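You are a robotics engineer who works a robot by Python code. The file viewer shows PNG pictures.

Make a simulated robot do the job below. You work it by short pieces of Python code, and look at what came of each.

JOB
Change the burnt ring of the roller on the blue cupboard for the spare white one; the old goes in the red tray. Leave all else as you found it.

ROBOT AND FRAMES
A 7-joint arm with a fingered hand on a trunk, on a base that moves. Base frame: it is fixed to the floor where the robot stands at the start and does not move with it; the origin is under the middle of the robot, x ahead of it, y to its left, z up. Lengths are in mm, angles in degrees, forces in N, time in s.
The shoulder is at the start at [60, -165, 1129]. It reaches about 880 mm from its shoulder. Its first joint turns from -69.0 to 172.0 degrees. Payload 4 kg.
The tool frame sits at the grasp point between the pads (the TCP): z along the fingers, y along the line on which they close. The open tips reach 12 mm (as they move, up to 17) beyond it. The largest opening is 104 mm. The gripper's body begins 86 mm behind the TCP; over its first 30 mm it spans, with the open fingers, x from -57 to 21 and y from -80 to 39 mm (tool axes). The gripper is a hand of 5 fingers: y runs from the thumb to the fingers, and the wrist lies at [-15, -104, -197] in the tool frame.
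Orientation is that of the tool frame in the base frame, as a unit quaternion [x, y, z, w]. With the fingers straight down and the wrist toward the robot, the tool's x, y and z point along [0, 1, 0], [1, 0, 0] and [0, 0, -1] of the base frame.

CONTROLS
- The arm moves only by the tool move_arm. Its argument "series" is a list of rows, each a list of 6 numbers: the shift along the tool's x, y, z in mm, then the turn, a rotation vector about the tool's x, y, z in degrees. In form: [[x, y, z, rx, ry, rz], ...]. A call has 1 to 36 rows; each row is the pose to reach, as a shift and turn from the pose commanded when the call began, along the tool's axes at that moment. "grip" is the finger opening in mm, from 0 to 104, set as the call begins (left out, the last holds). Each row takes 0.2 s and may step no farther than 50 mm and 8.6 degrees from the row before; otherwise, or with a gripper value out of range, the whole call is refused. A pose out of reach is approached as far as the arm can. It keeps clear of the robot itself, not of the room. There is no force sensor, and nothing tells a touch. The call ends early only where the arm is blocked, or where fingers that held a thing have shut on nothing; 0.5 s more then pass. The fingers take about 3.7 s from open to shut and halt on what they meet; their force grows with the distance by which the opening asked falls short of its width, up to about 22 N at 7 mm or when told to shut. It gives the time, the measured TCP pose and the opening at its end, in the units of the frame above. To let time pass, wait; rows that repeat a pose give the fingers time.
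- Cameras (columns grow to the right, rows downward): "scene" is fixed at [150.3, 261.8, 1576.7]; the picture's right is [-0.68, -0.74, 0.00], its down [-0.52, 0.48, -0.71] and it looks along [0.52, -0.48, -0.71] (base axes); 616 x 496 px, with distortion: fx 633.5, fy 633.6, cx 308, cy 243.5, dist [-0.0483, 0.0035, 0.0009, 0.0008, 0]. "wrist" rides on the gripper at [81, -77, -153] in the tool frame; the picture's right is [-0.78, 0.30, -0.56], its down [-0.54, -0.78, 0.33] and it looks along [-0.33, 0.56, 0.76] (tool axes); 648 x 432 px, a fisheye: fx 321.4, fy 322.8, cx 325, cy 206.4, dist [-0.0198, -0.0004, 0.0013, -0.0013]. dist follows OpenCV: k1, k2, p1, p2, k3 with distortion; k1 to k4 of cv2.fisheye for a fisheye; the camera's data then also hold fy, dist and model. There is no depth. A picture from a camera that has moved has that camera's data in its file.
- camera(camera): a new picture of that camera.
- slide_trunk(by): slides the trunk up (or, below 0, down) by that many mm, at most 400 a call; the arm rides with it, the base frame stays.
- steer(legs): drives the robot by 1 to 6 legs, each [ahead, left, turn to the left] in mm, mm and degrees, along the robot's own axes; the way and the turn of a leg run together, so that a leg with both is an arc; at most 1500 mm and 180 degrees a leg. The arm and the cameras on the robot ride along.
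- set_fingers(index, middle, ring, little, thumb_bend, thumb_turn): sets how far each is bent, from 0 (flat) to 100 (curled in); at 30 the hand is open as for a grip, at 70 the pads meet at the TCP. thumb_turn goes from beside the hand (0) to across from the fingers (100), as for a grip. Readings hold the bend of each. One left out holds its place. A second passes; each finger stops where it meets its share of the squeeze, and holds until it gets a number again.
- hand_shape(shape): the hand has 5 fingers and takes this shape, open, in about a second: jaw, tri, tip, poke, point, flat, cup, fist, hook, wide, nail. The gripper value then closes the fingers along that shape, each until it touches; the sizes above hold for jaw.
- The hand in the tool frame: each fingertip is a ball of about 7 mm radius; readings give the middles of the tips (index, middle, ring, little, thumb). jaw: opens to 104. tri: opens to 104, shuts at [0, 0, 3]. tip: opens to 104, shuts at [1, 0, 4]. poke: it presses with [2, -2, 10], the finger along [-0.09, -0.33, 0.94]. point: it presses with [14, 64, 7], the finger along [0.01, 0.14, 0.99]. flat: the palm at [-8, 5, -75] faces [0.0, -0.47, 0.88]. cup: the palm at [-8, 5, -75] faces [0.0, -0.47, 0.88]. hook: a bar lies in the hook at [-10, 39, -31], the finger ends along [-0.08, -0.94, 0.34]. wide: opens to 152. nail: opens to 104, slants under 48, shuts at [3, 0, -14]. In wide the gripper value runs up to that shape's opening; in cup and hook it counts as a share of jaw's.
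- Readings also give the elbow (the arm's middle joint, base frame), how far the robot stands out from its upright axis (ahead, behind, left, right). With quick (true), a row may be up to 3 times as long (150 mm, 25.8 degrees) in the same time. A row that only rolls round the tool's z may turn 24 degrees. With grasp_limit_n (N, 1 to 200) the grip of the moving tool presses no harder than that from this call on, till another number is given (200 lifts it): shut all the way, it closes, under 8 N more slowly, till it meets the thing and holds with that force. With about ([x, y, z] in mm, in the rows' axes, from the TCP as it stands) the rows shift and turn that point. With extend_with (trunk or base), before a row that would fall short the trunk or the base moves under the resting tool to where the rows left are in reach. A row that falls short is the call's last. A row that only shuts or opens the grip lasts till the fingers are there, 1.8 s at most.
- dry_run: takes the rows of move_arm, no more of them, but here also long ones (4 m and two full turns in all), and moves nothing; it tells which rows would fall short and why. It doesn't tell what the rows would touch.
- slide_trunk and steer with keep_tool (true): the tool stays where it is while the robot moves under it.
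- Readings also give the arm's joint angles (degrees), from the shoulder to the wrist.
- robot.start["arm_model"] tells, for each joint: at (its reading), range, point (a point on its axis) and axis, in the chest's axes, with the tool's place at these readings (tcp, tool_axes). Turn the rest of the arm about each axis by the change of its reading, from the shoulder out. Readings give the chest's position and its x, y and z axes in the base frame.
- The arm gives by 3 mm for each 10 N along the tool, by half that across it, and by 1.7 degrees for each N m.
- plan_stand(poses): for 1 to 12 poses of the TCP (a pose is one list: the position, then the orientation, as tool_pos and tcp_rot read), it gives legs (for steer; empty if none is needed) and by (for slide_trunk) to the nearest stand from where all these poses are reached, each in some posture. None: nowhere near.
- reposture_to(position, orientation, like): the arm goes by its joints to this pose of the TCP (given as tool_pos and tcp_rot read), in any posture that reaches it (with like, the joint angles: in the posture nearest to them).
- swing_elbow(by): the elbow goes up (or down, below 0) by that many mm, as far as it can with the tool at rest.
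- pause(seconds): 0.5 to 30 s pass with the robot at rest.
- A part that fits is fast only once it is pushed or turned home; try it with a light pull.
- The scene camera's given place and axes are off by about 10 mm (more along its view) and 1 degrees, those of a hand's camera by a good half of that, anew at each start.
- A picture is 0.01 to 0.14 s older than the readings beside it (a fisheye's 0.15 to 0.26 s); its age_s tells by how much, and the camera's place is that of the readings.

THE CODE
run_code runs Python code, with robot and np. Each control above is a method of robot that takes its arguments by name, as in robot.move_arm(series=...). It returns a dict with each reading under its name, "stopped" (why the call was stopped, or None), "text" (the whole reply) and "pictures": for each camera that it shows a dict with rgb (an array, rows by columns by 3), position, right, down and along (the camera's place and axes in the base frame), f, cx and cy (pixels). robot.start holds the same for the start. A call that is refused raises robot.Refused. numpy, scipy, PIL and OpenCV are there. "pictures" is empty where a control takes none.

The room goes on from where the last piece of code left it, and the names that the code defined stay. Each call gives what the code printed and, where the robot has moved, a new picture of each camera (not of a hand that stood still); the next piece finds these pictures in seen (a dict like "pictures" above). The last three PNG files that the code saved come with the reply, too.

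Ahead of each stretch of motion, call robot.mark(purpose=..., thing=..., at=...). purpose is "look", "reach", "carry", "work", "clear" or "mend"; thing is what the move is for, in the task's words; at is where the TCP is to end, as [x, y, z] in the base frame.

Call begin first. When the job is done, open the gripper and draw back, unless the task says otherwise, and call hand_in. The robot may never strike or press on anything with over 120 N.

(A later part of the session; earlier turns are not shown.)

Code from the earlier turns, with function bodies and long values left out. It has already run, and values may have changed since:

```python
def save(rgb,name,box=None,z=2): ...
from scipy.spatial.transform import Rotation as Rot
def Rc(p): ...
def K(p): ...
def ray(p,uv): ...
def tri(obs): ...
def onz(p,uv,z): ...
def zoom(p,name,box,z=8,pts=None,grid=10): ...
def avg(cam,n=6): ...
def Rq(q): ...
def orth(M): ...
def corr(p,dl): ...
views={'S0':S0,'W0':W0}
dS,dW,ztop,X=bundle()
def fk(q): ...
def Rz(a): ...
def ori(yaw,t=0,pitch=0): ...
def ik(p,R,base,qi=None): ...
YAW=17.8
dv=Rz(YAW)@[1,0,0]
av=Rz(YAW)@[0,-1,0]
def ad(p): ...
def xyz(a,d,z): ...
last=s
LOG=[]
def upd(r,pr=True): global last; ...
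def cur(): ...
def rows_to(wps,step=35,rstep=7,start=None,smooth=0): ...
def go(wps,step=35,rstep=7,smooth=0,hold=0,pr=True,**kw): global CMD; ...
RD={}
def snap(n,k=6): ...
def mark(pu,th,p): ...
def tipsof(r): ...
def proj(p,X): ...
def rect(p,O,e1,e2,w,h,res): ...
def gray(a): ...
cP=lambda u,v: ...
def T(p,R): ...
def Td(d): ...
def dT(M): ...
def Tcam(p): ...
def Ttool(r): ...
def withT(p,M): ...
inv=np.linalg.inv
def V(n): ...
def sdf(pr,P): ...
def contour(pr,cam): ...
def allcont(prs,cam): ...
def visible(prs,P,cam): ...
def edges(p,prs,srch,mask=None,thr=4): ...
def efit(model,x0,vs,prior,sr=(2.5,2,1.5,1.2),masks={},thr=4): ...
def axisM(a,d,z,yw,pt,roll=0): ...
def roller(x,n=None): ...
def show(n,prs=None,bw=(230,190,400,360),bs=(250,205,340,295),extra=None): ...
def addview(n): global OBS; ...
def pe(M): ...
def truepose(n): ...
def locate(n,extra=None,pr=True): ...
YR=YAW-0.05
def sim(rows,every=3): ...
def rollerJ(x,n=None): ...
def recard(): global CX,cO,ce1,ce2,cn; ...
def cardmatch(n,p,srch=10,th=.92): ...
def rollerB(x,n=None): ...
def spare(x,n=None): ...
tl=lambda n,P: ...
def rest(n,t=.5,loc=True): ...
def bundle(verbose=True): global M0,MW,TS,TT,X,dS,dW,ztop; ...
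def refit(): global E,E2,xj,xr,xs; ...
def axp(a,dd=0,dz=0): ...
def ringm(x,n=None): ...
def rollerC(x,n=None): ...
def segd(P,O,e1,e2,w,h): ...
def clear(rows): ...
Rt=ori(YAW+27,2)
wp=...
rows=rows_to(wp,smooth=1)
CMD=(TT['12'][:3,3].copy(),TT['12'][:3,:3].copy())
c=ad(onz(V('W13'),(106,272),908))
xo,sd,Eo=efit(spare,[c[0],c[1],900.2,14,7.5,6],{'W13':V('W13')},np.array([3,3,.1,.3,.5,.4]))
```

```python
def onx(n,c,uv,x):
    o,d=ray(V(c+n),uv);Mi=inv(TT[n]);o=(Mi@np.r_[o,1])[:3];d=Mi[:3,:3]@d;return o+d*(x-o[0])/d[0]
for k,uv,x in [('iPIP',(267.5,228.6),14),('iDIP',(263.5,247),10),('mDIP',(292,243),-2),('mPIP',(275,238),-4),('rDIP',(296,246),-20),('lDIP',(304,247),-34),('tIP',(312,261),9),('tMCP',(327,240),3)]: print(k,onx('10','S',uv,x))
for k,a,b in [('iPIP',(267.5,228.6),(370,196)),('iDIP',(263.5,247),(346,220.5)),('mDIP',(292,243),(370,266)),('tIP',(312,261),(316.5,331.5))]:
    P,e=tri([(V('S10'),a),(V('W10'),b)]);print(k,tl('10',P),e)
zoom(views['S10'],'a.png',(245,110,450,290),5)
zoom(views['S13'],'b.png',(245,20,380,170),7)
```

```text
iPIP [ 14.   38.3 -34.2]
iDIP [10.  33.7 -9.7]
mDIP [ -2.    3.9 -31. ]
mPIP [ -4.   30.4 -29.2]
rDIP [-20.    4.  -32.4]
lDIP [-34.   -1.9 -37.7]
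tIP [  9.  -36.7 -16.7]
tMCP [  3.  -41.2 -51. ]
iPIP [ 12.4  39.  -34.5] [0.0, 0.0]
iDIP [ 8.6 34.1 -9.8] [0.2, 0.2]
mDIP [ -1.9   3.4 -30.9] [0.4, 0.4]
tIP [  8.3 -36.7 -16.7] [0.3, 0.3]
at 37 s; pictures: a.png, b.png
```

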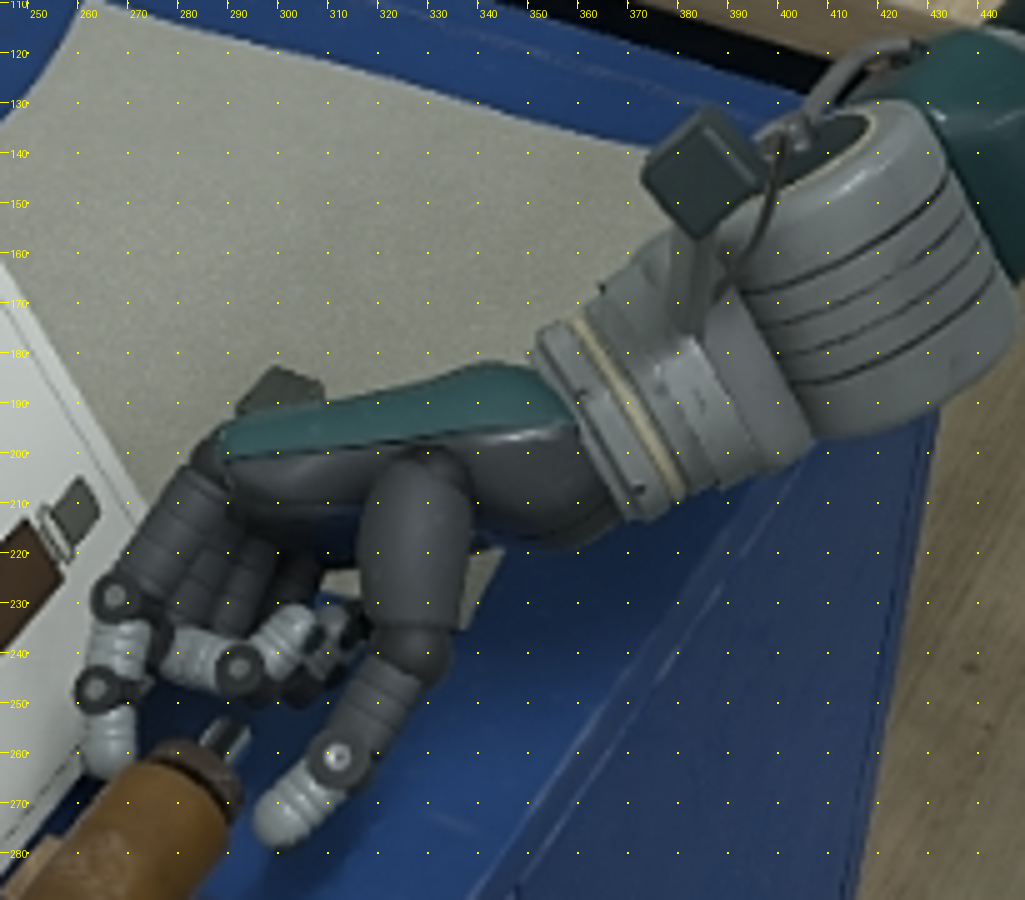

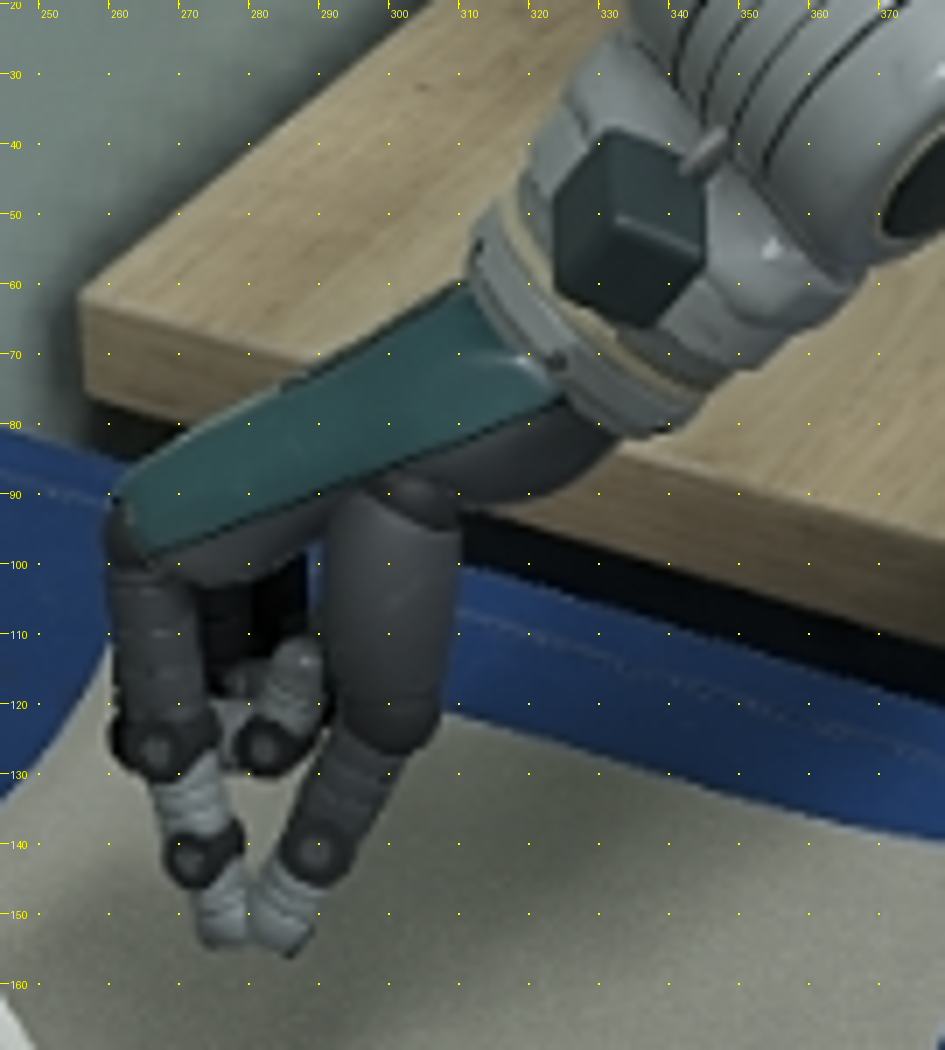

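```python
def chain(*pts):
    o=[]
    for a,b in zip(pts[:-1],pts[1:]):
        a=np.array(a,float);b=np.array(b,float);o+=[a+(b-a)*f for f in np.linspace(0,1,5)]
    return o
def handpts(shape):
    if shape=='tip':
        f=chain((0,25.4,4,7),(1.5,34,-10,8),(5,39,-34.5,9),(11,28,-76,11))+chain((-9,-4,-47,7),(-9,3.4,-31,8),(-10,30.4,-29,9),(-9,30,-76,11))
    else:
        f=chain((8,25.4,4,7),(8.5,34,-10,8),(10,39,-34.5,9),(11,28,-76,11))+chain((-9,25.4,4,7),(-9,36,-8,8),(-9,44,-33,9),(-9,30,-76,11))
    f+=chain((-25,-7,-55,7),(-26,2,-35,8),(-27,27,-34,9),(-28,26,-78,11))+chain((-36,-8,-62,7),(-39,-2,-42,8),(-42,20,-44,9),(-47,18,-82,11))
    f+=chain((0,-27,3,8),(0,-36.7,-16.7,9),(2,-41,-51,11),(5,-15,-92,15))
    for x in(10,-15,-44): f+=chain((x,22,-82,14),(x*.8-2,-40,-115,16))
    f+=[(81,-77,-153,24),(50,-75,-160,15),(-15,-104,-197,55),(-15,-65,-145,38)]
    return np.array(f,float)
def clr(M,H):
    P=H[:,:3]@M[:3,:3].T+M[:3,3];r=H[:,3]
    e1=X['cardBR']-X['cardBL'];w=np.linalg.norm(e1);e2=X['cardTR']-X['cardBR'];h=np.linalg.norm(e2)
    A=np.c_[P@av,P@dv,P[:,2]];rad=np.hypot(A[:,1]-538.5,A[:,2]-959.1)
    ro=np.min([np.hypot(np.maximum(rad-R_,0),np.maximum(A[:,0]-a_,0))-r for R_,a_ in((18,268.5),(9,275),(6,302.5))])
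    cr=(np.linalg.norm(np.maximum(abs(A-[184,538,927])-[74,38,27],0),axis=1)-r).min()
    return np.array([(segd(P,X['cardBL'],e1/w,e2/h,w,h)-r).min(),ro,cr,(P[:,2]-r).min()-900.2,(925-A[:,1]-r).min(),(np.linalg.norm(A-[470,620,911],axis=1)-r-18).min()])
for sh in('tip','tri'):
  H=handpts(sh);print(sh)
  for yw in(50,60,70,80,90,100,110):
    print(yw,[(t,clr(T(xyz(310.6,571.3,907.2)-ori(YAW+yw,t)@[.3,-.5,3.5],ori(YAW+yw,t)),H)[:3].round().astype(int).tolist()) for t in(0,-5,-10,-15,-20)])
```

```text
tip
50 [(0, [-1, 21, 15]), (-5, [1, 16, 11]), (-10, [1, 11, 8]), (-15, [1, 5, 4]), (-20, [1, -1, 1])]
60 [(0, [-2, 17, 10]), (-5, [3, 12, 7]), (-10, [5, 6, 4]), (-15, [5, 0, 2]), (-20, [5, -6, 0])]
70 [(0, [-2, 11, 6]), (-5, [3, 6, 4]), (-10, [8, 1, 3]), (-15, [9, -5, 2]), (-20, [9, -9, 1])]
80 [(0, [-1, 6, 4]), (-5, [4, 1, 3]), (-10, [10, -3, 3]), (-15, [13, -5, 2]), (-20, [13, -8, 2])]
90 [(0, [1, 1, 4]), (-5, [7, -2, 4]), (-10, [12, -4, 4]), (-15, [18, -8, 4]), (-20, [18, -10, 4])]
100 [(0, [4, -2, 6]), (-5, [10, -2, 6]), (-10, [13, -6, 7]), (-15, [13, -10, 7]), (-20, [14, -10, 8])]
110 [(0, [6, -3, 8]), (-5, [9, -5, 9]), (-10, [9, -10, 10]), (-15, [9, -10, 11]), (-20, [9, -10, 12])]
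tri
50 [(0, [-6, 21, 12]), (-5, [-5, 16, 8]), (-10, [-4, 10, 4]), (-15, [-3, 5, 1]), (-20, [-3, -1, -2])]
60 [(0, [-2, 15, 6]), (-5, [-2, 10, 4]), (-10, [-1, 4, 1]), (-15, [-1, -1, 0]), (-20, [0, -7, -2])]
70 [(0, [-2, 9, 3]), (-5, [1, 4, 2]), (-10, [1, -2, 1]), (-15, [2, -7, 0]), (-20, [3, -10, -1])]
80 [(0, [-1, 3, 3]), (-5, [4, -1, 2]), (-10, [5, -5, 2]), (-15, [5, -7, 0]), (-20, [6, -10, -1])]
90 [(0, [1, -2, 0]), (-5, [7, -4, -1]), (-10, [9, -5, -1]), (-15, [9, -8, -1]), (-20, [10, -10, -1])]
100 [(0, [4, -3, -2]), (-5, [10, -5, -1]), (-10, [13, -8, -1]), (-15, [13, -10, 0]), (-20, [14, -10, 0])]
110 [(0, [6, -4, -1]), (-5, [9, -7, 0]), (-10, [9, -10, 1]), (-15, [9, -10, 2]), (-20, [9, -9, 3])]
at 37 s; pictures: none, as the robot has not moved
```

```python
H=handpts('tip')
def clear(rows,H=None):
    H=handpts('tip') if H is None else H
    out=np.array([clr(T(*CMD)@Td(np.array(r)),H) for r in rows])
    for k,o in zip(('card','roller','cradle','top','wall','block'),out.T): print(k,o.round().astype(int).tolist())
    return out.min(0)
CMD=(TT['13'][:3,3].copy(),TT['13'][:3,:3].copy())
Ro=ori(YAW+62,-8);OFF=np.array([.4,-.6,3.4])
po=xyz(310.6,571.3,907.2)-Ro@OFF
wp=[(xyz(420,585,985),ori(YAW+35,5)),(po+xyz(35,-2,48),Ro),(po+xyz(6,0,18),Ro,18)]
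rows=rows_to(wp,smooth=1);m=clear(rows);dr=robot.dry_run(series=rows)['text'];print(dr)
if m.min()>3 and dr.startswith('every'):
    mark('mend','burnt ring',po)
    go(wp,smooth=1,grip=38);rest('14')
    xo2,sd,Eo=efit(spare,xo,{'W14':V('W14'),'W13':V('W13')},np.array([3,3,1,.3,.5,.4]));print(xo2.round(2).tolist(),sd.round(2).tolist())
    show('14',spare(xo2))
```

```text
card [56, 41, 29, 24, 25, 27, 28, 30, 30, 24, 18, 14]
roller [168, 157, 144, 124, 105, 86, 67, 49, 34, 30, 21, 15]
cradle [202, 189, 171, 153, 133, 112, 92, 71, 51, 35, 22, 12]
top [82, 80, 77, 74, 70, 65, 59, 53, 46, 36, 25, 17]
wall [234, 244, 257, 270, 279, 285, 290, 296, 301, 302, 301, 301]
block [54, 55, 59, 66, 72, 77, 83, 91, 99, 106, 113, 117]
every row is in reach
fingertips at the last pose, as now bent (base frame): [[640.0, -121.0, 925.0], [641.0, -130.0, 981.0], [656.0, -136.0, 991.0], [665.0, -139.0, 999.0], [640.0, -131.0, 927.0]]
t 40.2 ad [316.7 570.9 931.5] dyaw,pitch,tilt [61.97, -0.01, -7.83] gap 37.3 stop None q [83.8, 30.5, -110.2, 120.5, 39.7, -48.1, 45.8] elb [ 705.  512. 1228.]
t 40.7 ad [316.7 570.7 931.6] dyaw,pitch,tilt [61.97, 0.0, -7.71] gap 37.3 stop None q [83.8, 30.6, -110.2, 120.6, 39.7, -48.1, 45.8] elb [ 705.  512. 1228.]
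loc 14 20 ([316.94, 571.62, 930.7], [61.9, -0.01, -7.65]) cmd ([316.03, 571.51, 928.62], [62.0, 0.0, -8.0]) rms 0.49
camread ([316.22, 571.19, 930.64], [61.89, -0.07, -7.63]) [0.2, 25.6, 3.6] [-0.6, -26.3, 2.1]
[310.46, 571.3, 900.18, 14.36, 7.11, 6.05] [0.04, 0.06, 0.14, 0.03, 0.13, 0.05]
at 41 s; pictures: scene, wrist, a.png, b.png
```

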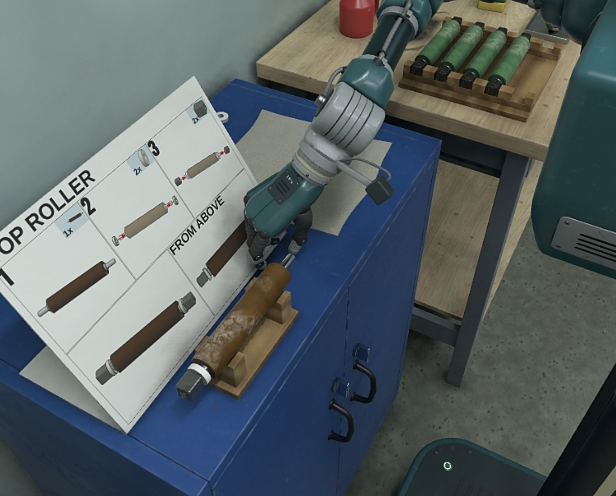

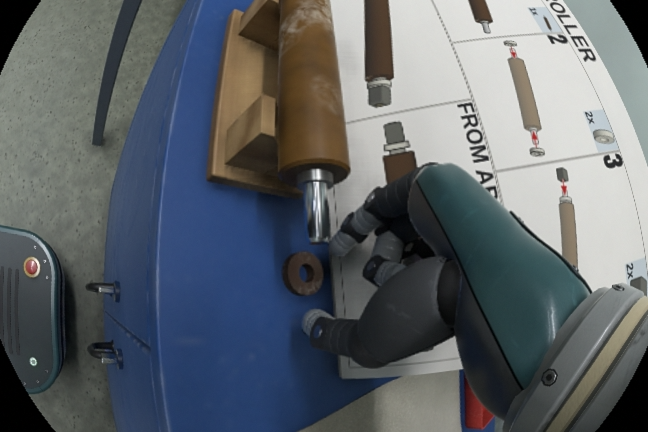

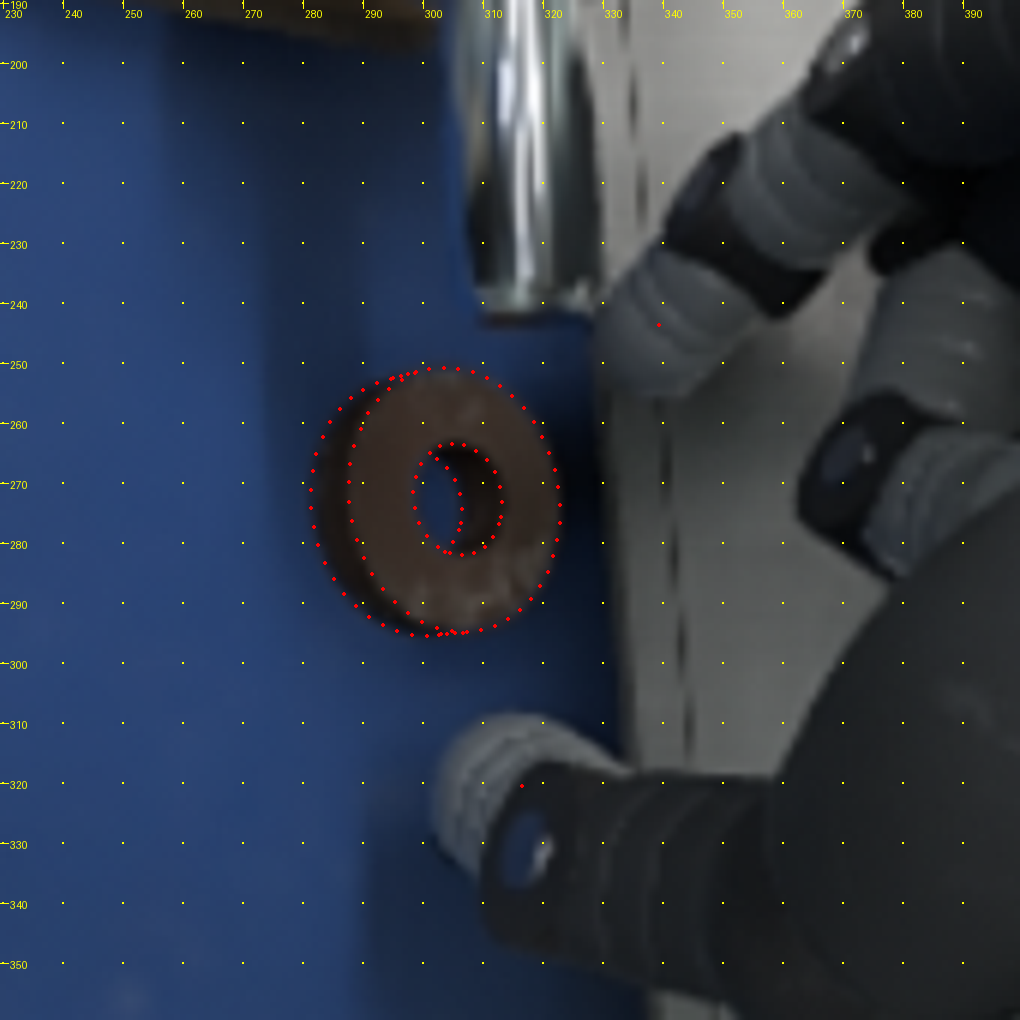

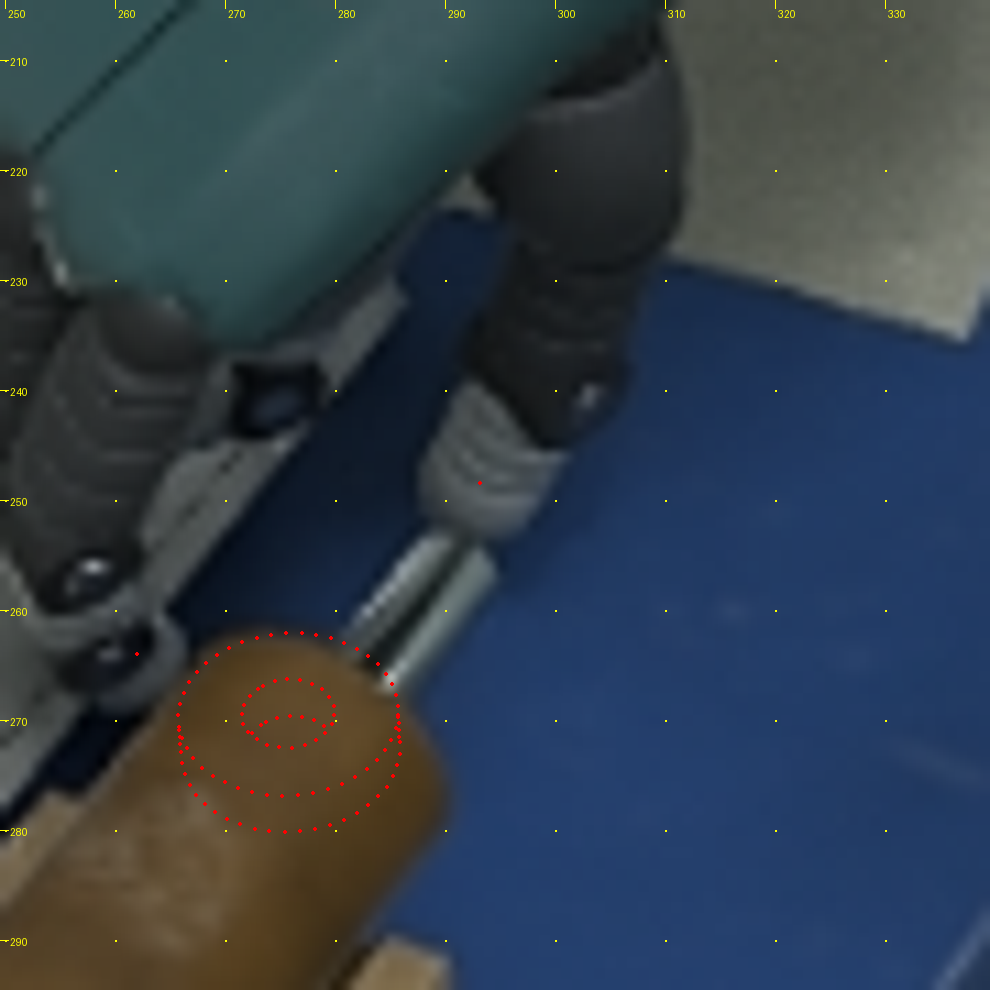

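```python
CMD=(TT['14'][:3,3]-[0,0,.3],TT['14'][:3,:3].copy());Ro=CMD[1]
po=xyz(310.5,571.3,906.5)-Ro@OFF
mark('mend','burnt ring',po)
go([(po+xyz(0.5,0,9),Ro,7),(po,Ro,4)]);rest('15')
print('ring in tool',tl('15',xyz(310.5,571.3,907)))
show('15',spare(xo2),bw=(270,210,390,345))
```

```text
t 42.3 ad [309.2 570.7 912.6] dyaw,pitch,tilt [61.98, -0.28, -8.27] gap 37.5 stop None q [80.6, 28.8, -110.3, 118.4, 36.2, -48.3, 46.7] elb [ 701.  510. 1210.]
t 42.8 ad [309.2 570.7 912.4] dyaw,pitch,tilt [61.98, -0.15, -8.16] gap 38.2 stop None q [80.6, 28.7, -110.3, 118.4, 36.3, -48.3, 46.7] elb [ 694.  509. 1213.]
loc 15 19 ([308.65, 571.03, 911.47], [61.96, -0.08, -8.05]) cmd ([309.94, 571.53, 909.92], [61.9, -0.01, -7.65]) rms 0.5
camread ([308.06, 570.8, 911.86], [62.05, -0.0, -8.14]) [0.9, 25.5, 3.9] [-0.6, -26.3, 2.1]
ring in tool [-0.5 -1.5  4.6]
at 43 s; pictures: scene, wrist, a.png, b.png
```

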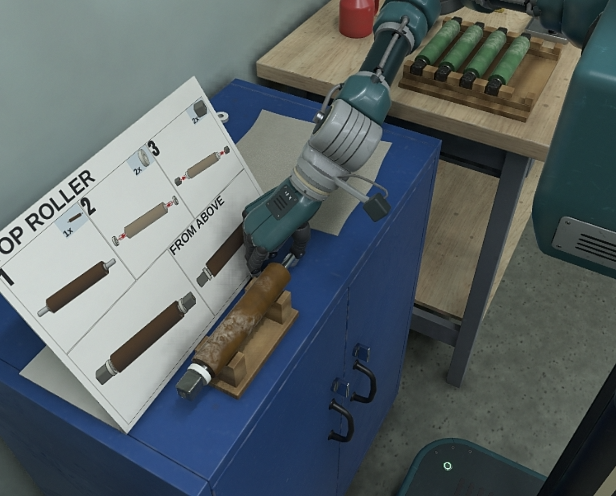

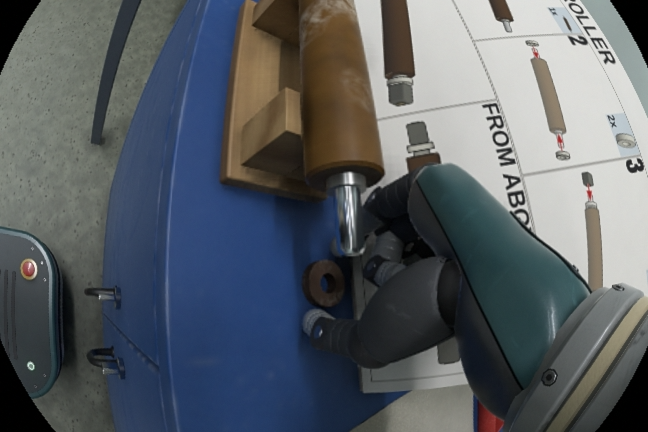

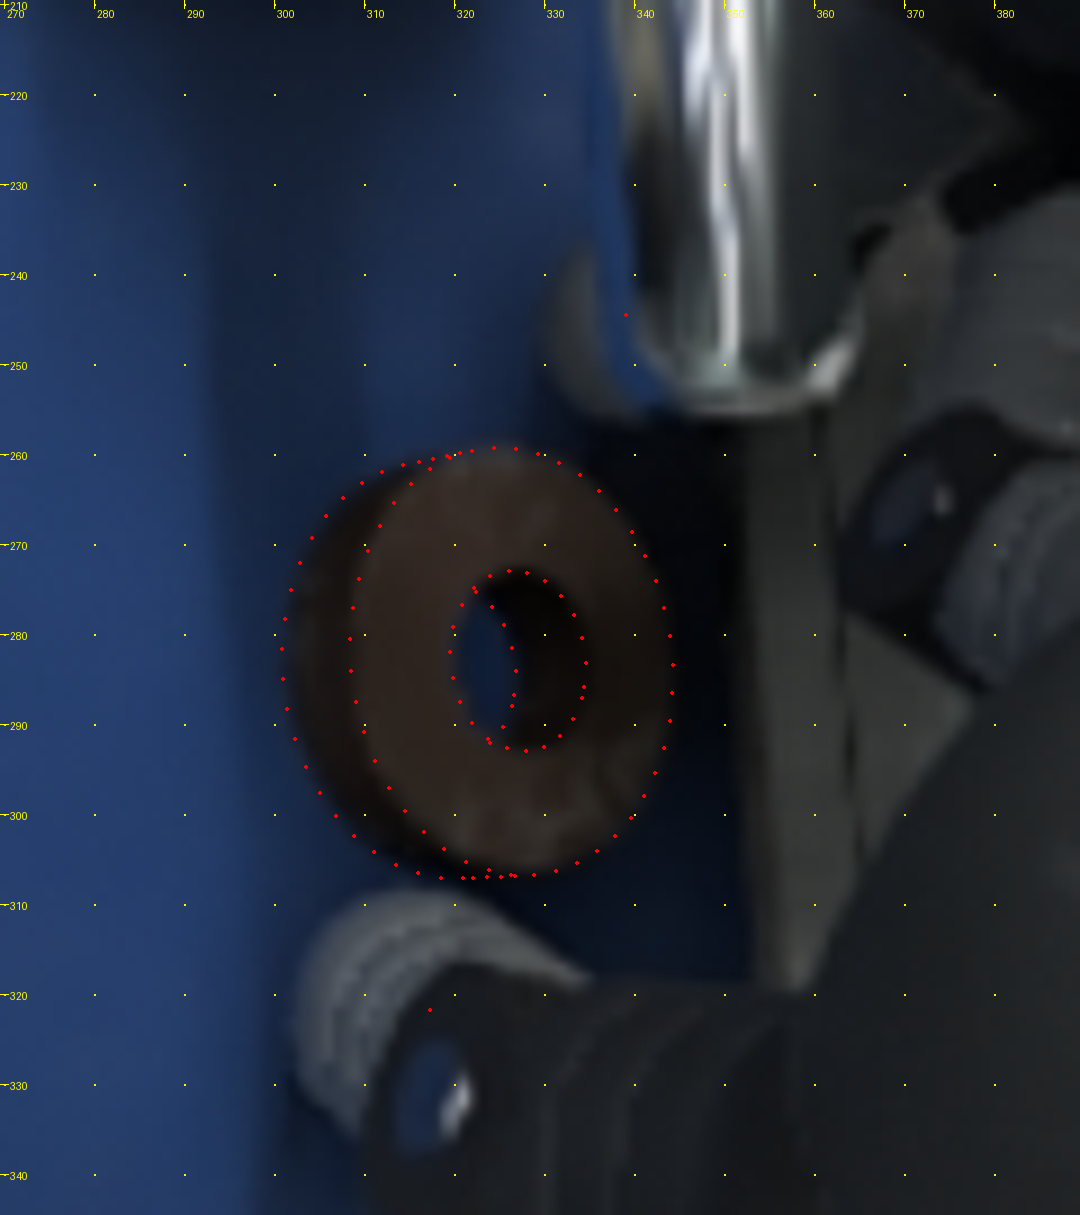

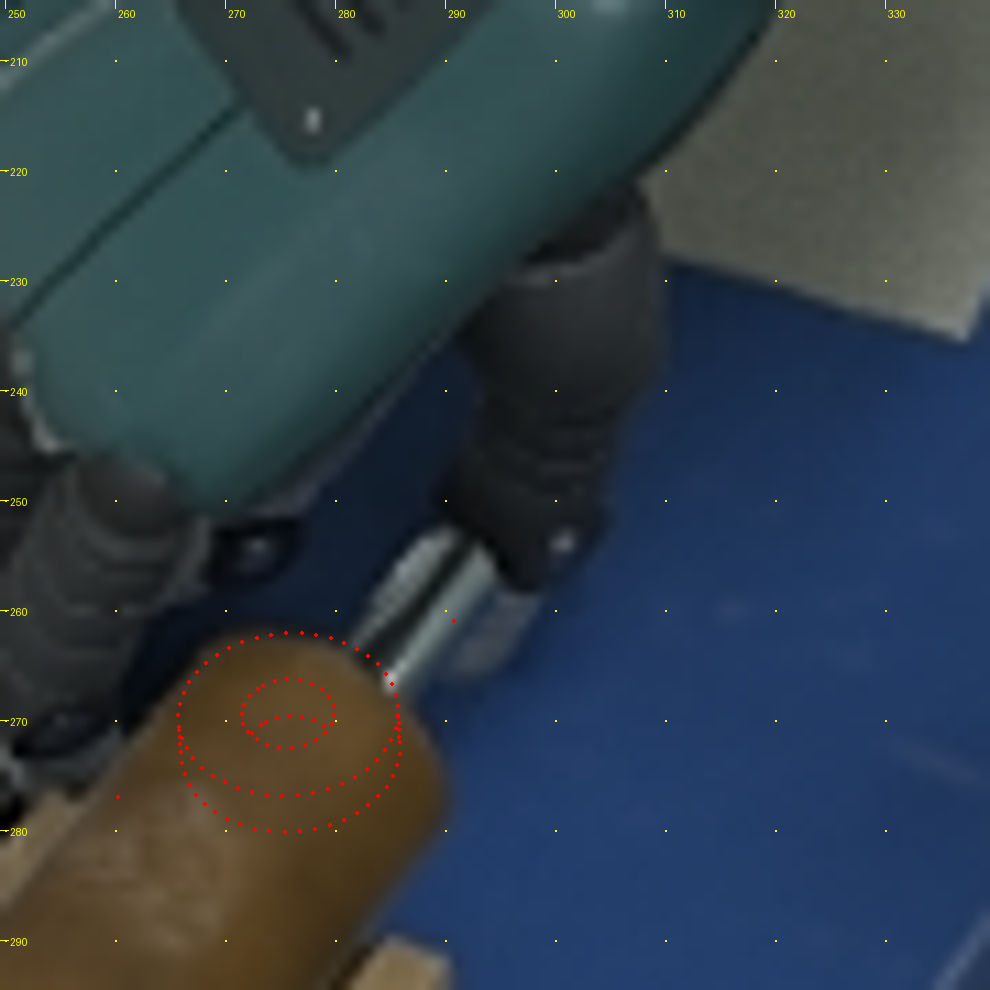

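```python
p=CMD[0]+xyz(1.2,.3,-1.2)
mark('mend','burnt ring',p)
go([(p,CMD[1])],grip=0,hold=5,grasp_limit_n=5);rest('16')
show('16',spare(xo2),bw=(270,210,390,345))
```

```text
t 44.5 ad [308.2 573.  911.9] dyaw,pitch,tilt [62.11, -0.48, -8.01] gap 22.7 stop None q [80.6, 29.0, -110.2, 118.3, 36.0, -47.8, 46.6] elb [ 697.  508. 1213.]
t 45.0 ad [307.4 571.  912.3] dyaw,pitch,tilt [62.24, -0.59, -8.12] gap 22.5 stop None q [80.5, 29.0, -110.2, 118.4, 36.0, -47.8, 46.6] elb [ 700.  510. 1213.]
loc 16 19 ([307.82, 571.87, 911.96], [62.18, -0.56, -8.02]) cmd ([311.14, 571.83, 908.72], [61.9, -0.01, -7.65]) rms 0.52
camread ([307.44, 571.1, 912.49], [62.26, -0.53, -8.1]) [0.0, 21.0, 4.4] [0.5, -18.0, 2.4]
at 45 s; pictures: scene, wrist, a.png, b.png
```

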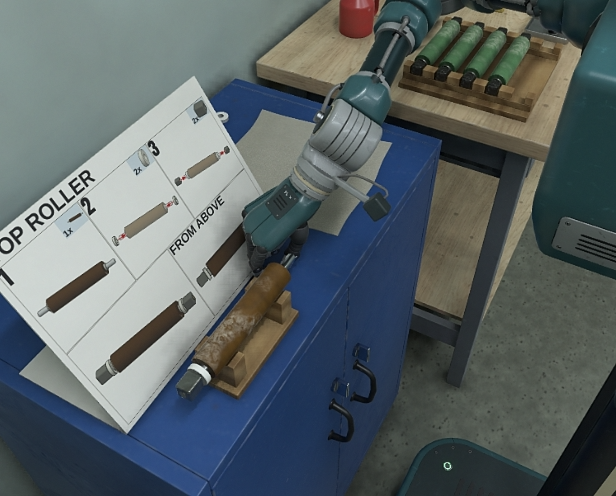

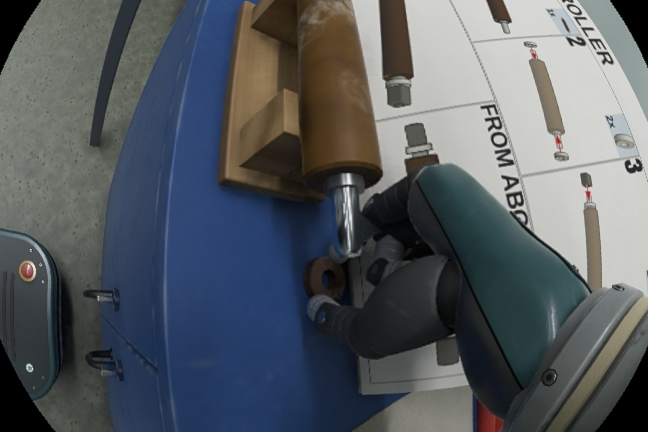

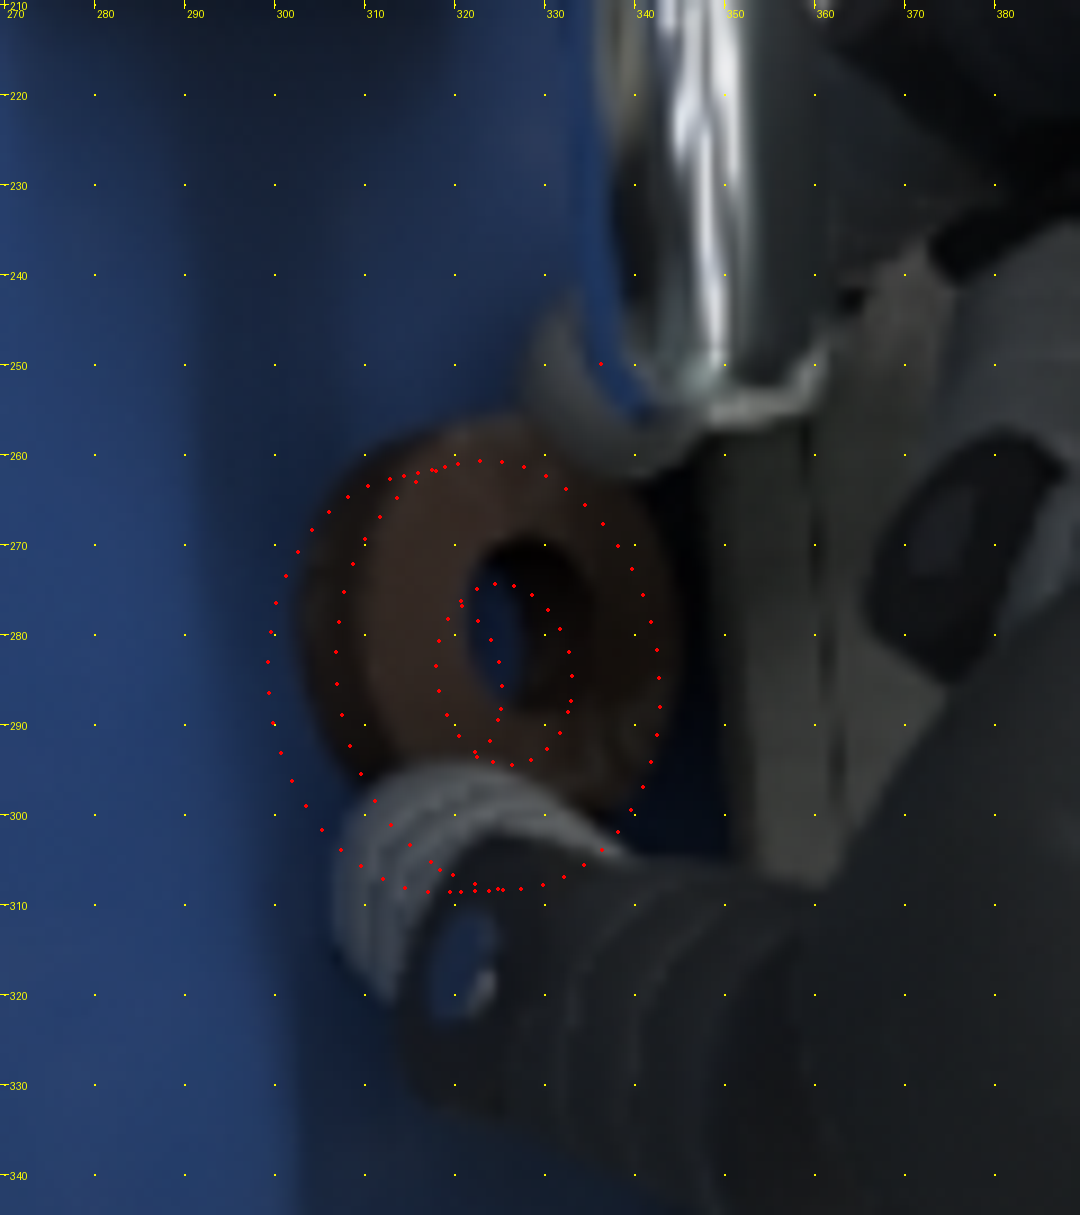

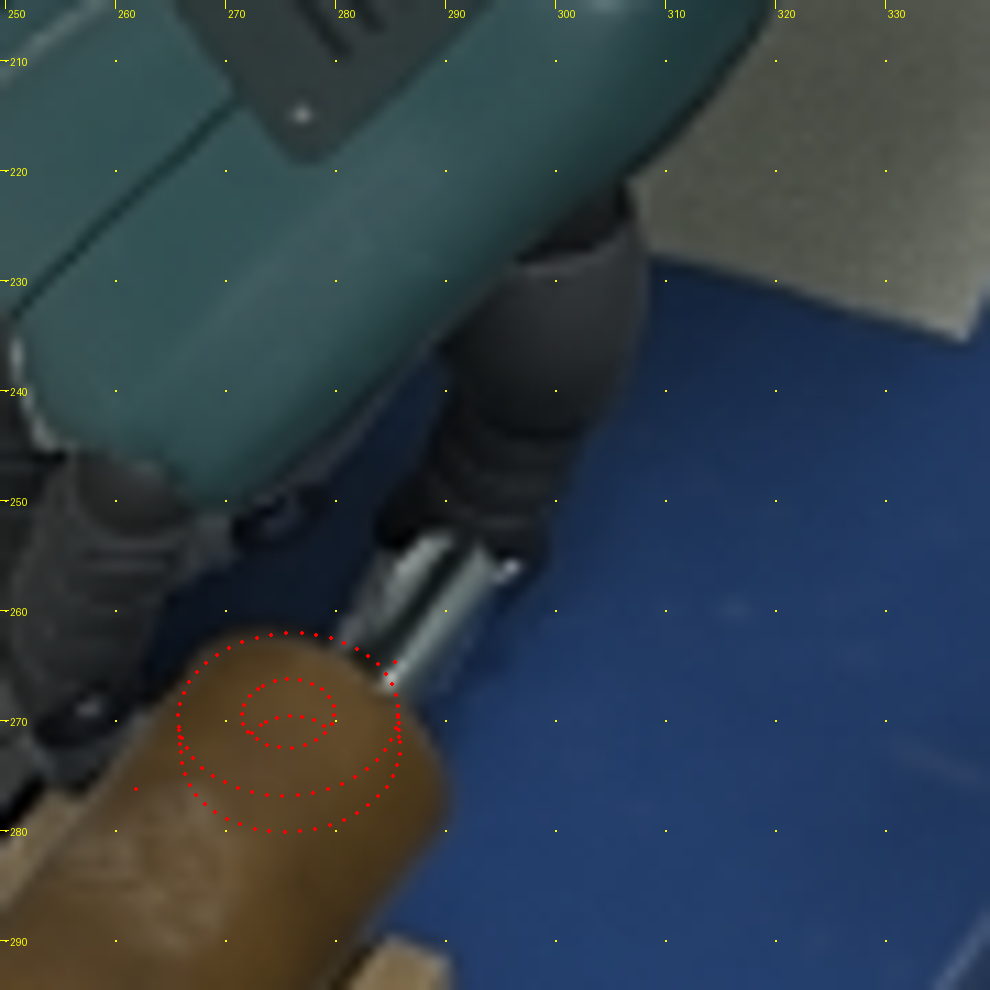

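```python
p=CMD[0]+xyz(3,0,23)
mark('mend','burnt ring',p)
go([(CMD[0]+[0,0,10],CMD[1],5),(p,CMD[1],8)]);print(last['fingertips']);rest('17')
show('17',spare(xo2),bw=(270,210,390,345))
```

```text
t 46.3 ad [313.9 572.3 929.6] dyaw,pitch,tilt [61.96, 0.08, -8.06] gap 19.6 stop None q [83.0, 29.9, -109.5, 120.3, 39.4, -49.2, 45.6] elb [ 705.  513. 1224.]
[[0.2, 15.6, 4.3], [-7.8, -2.5, -57.6], [-24.4, -4.7, -64.5], [-37.4, -5.3, -70.3], [0.7, -15.1, 2.2]]
t 46.8 ad [313.7 572.3 929.6] dyaw,pitch,tilt [62.08, 0.09, -8.06] gap 19.6 stop None q [83.0, 29.9, -109.5, 120.3, 39.4, -49.1, 45.6] elb [ 705.  513. 1224.]
loc 17 18 ([313.72, 571.65, 928.89], [61.98, 0.16, -8.05]) cmd ([314.14, 571.83, 931.72], [61.9, -0.01, -7.65]) rms 0.63
camread ([312.79, 570.65, 930.02], [62.05, 0.13, -8.17]) [0.2, 15.6, 4.3] [0.7, -15.1, 2.2]
at 47 s; pictures: scene, wrist, a.png, b.png
```

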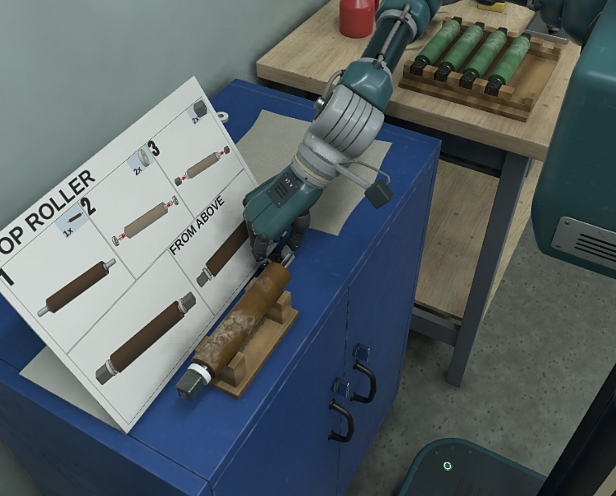

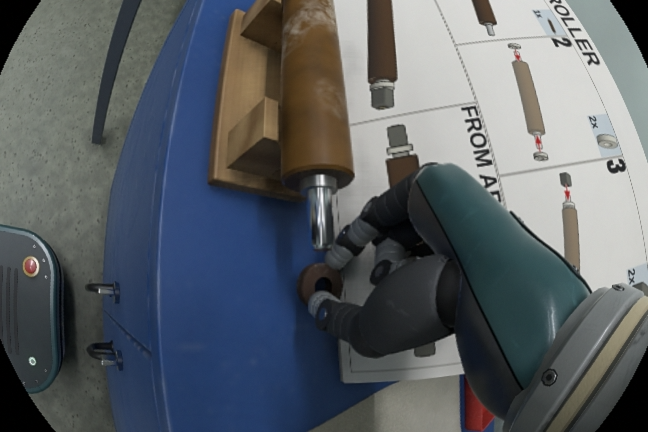

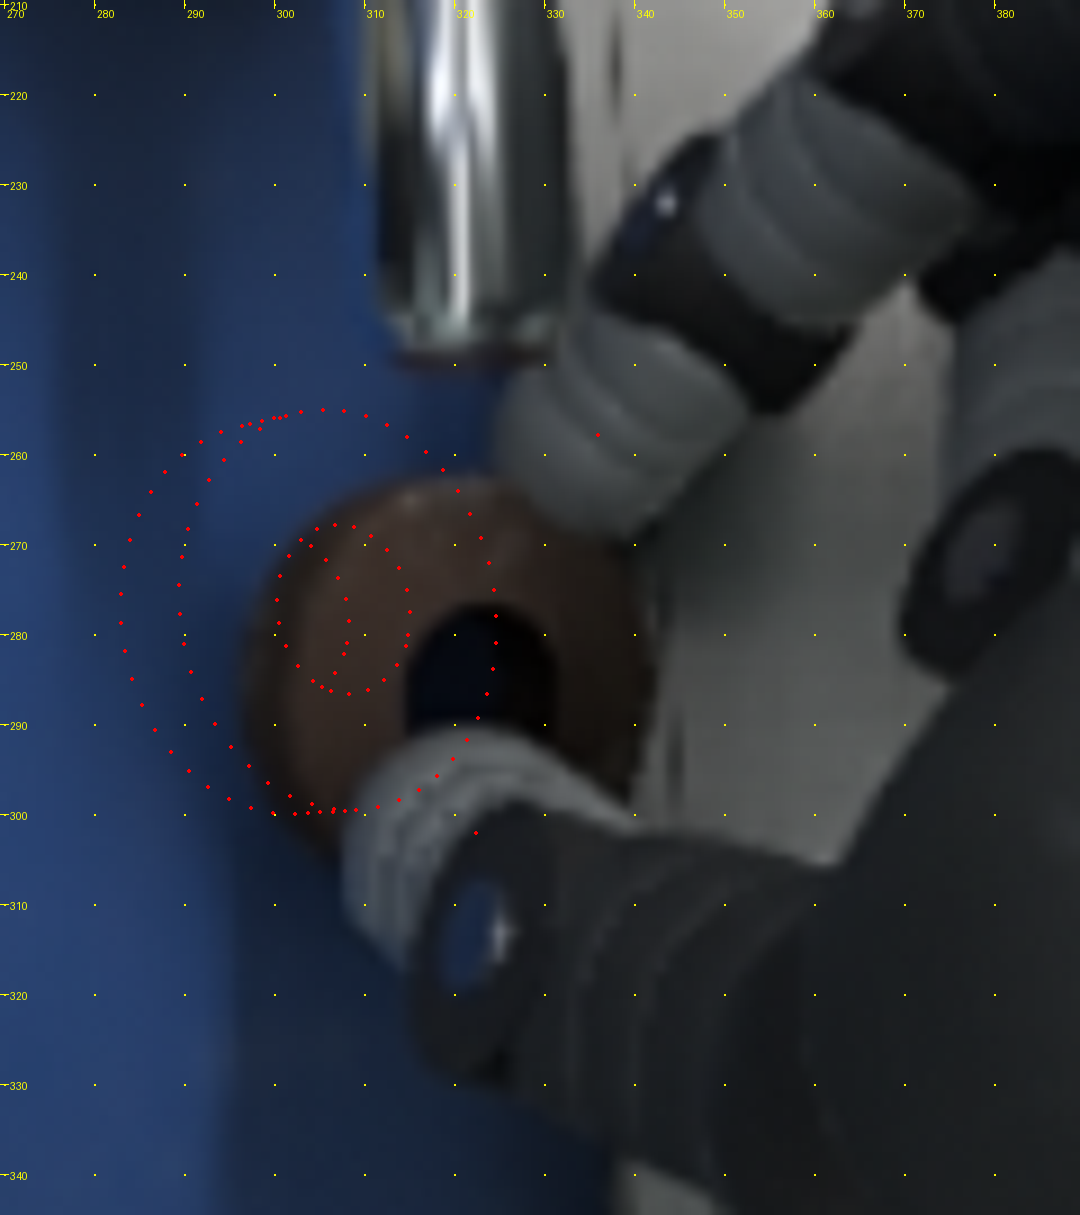

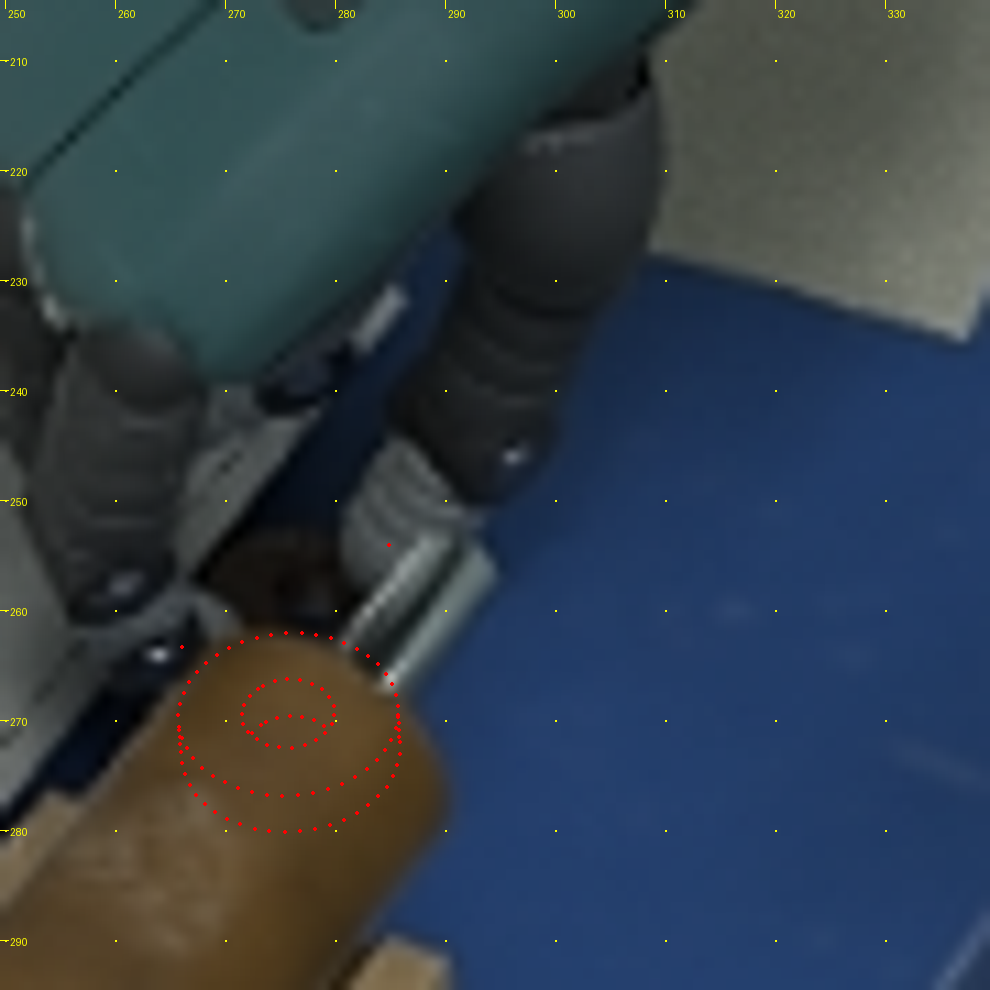

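```python
def ringT(n):
    def f(x,_=None): return [dict(kind='cyl',M=TT[n]@T(x[:3],Rot.from_euler('YX',[x[3],x[4]],degrees=True).as_matrix()),r=x[5],z0=-x[6]/2,z1=x[6]/2,hole=x[7])]
    return f
mk={'W17':[[(305,300),(312,290),(325,287),(343,299),(343,325),(305,325)],[(322,250),(323,266),(335,273),(345,271),(345,250)]],
    'S17':[[(255,256),(268,256),(273,260),(280,260),(279,250),(300,250),(300,280),(255,280)]]}
for z0 in(8,11):
    xb,sd,Eb=efit(ringT('17'),[1,-1,z0,10,0,14.3,7.3,6.1],{n:V(n) for n in('W17','S17')},np.array([3,3,3,15,15,.1,.2,.2]),sr=(3,3,2,1.5,1.2),masks=mk,thr=2)
    print(xb.round(2).tolist(),sd.round(2).tolist())
def bright(p,g=.55):
    q=dict(p);q['rgb']=(255*(p['rgb']/255.)**g).astype(np.uint8);return q
zoom(bright(views['W17']),'a.png',(285,240,365,325),12,Eb['W17'][4])
zoom(bright(views['S17']),'b.png',(255,235,305,280),20,Eb['S17'][4])
pr=ringT('17')(xb)[0]
print([sdf(pr,(TT['17']@np.r_[RD['17']['fingertips'][i],1])[:3]) for i in(0,4)],[ (inv(pr['M'])@TT['17']@np.r_[RD['17']['fingertips'][i],1])[:3] for i in(0,4)])
```

```text
[-1.12, -1.91, 12.9, 2.72, -10.56, 14.68, 7.25, 6.06] [0.38, 0.28, 0.68, 0.75, 1.02, 0.12, 0.18, 0.09]
[-1.14, -1.91, 12.92, 2.65, -10.41, 14.68, 7.26, 6.07] [0.37, 0.28, 0.66, 0.75, 1.02, 0.12, 0.17, 0.09]
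[np.float64(4.164669196784544), np.float64(9.204936296650766)] [array([ 1.7, 18.8, -5.2]), array([  2.3, -11.1, -12.8])]
at 47 s; pictures: a.png, b.png
```

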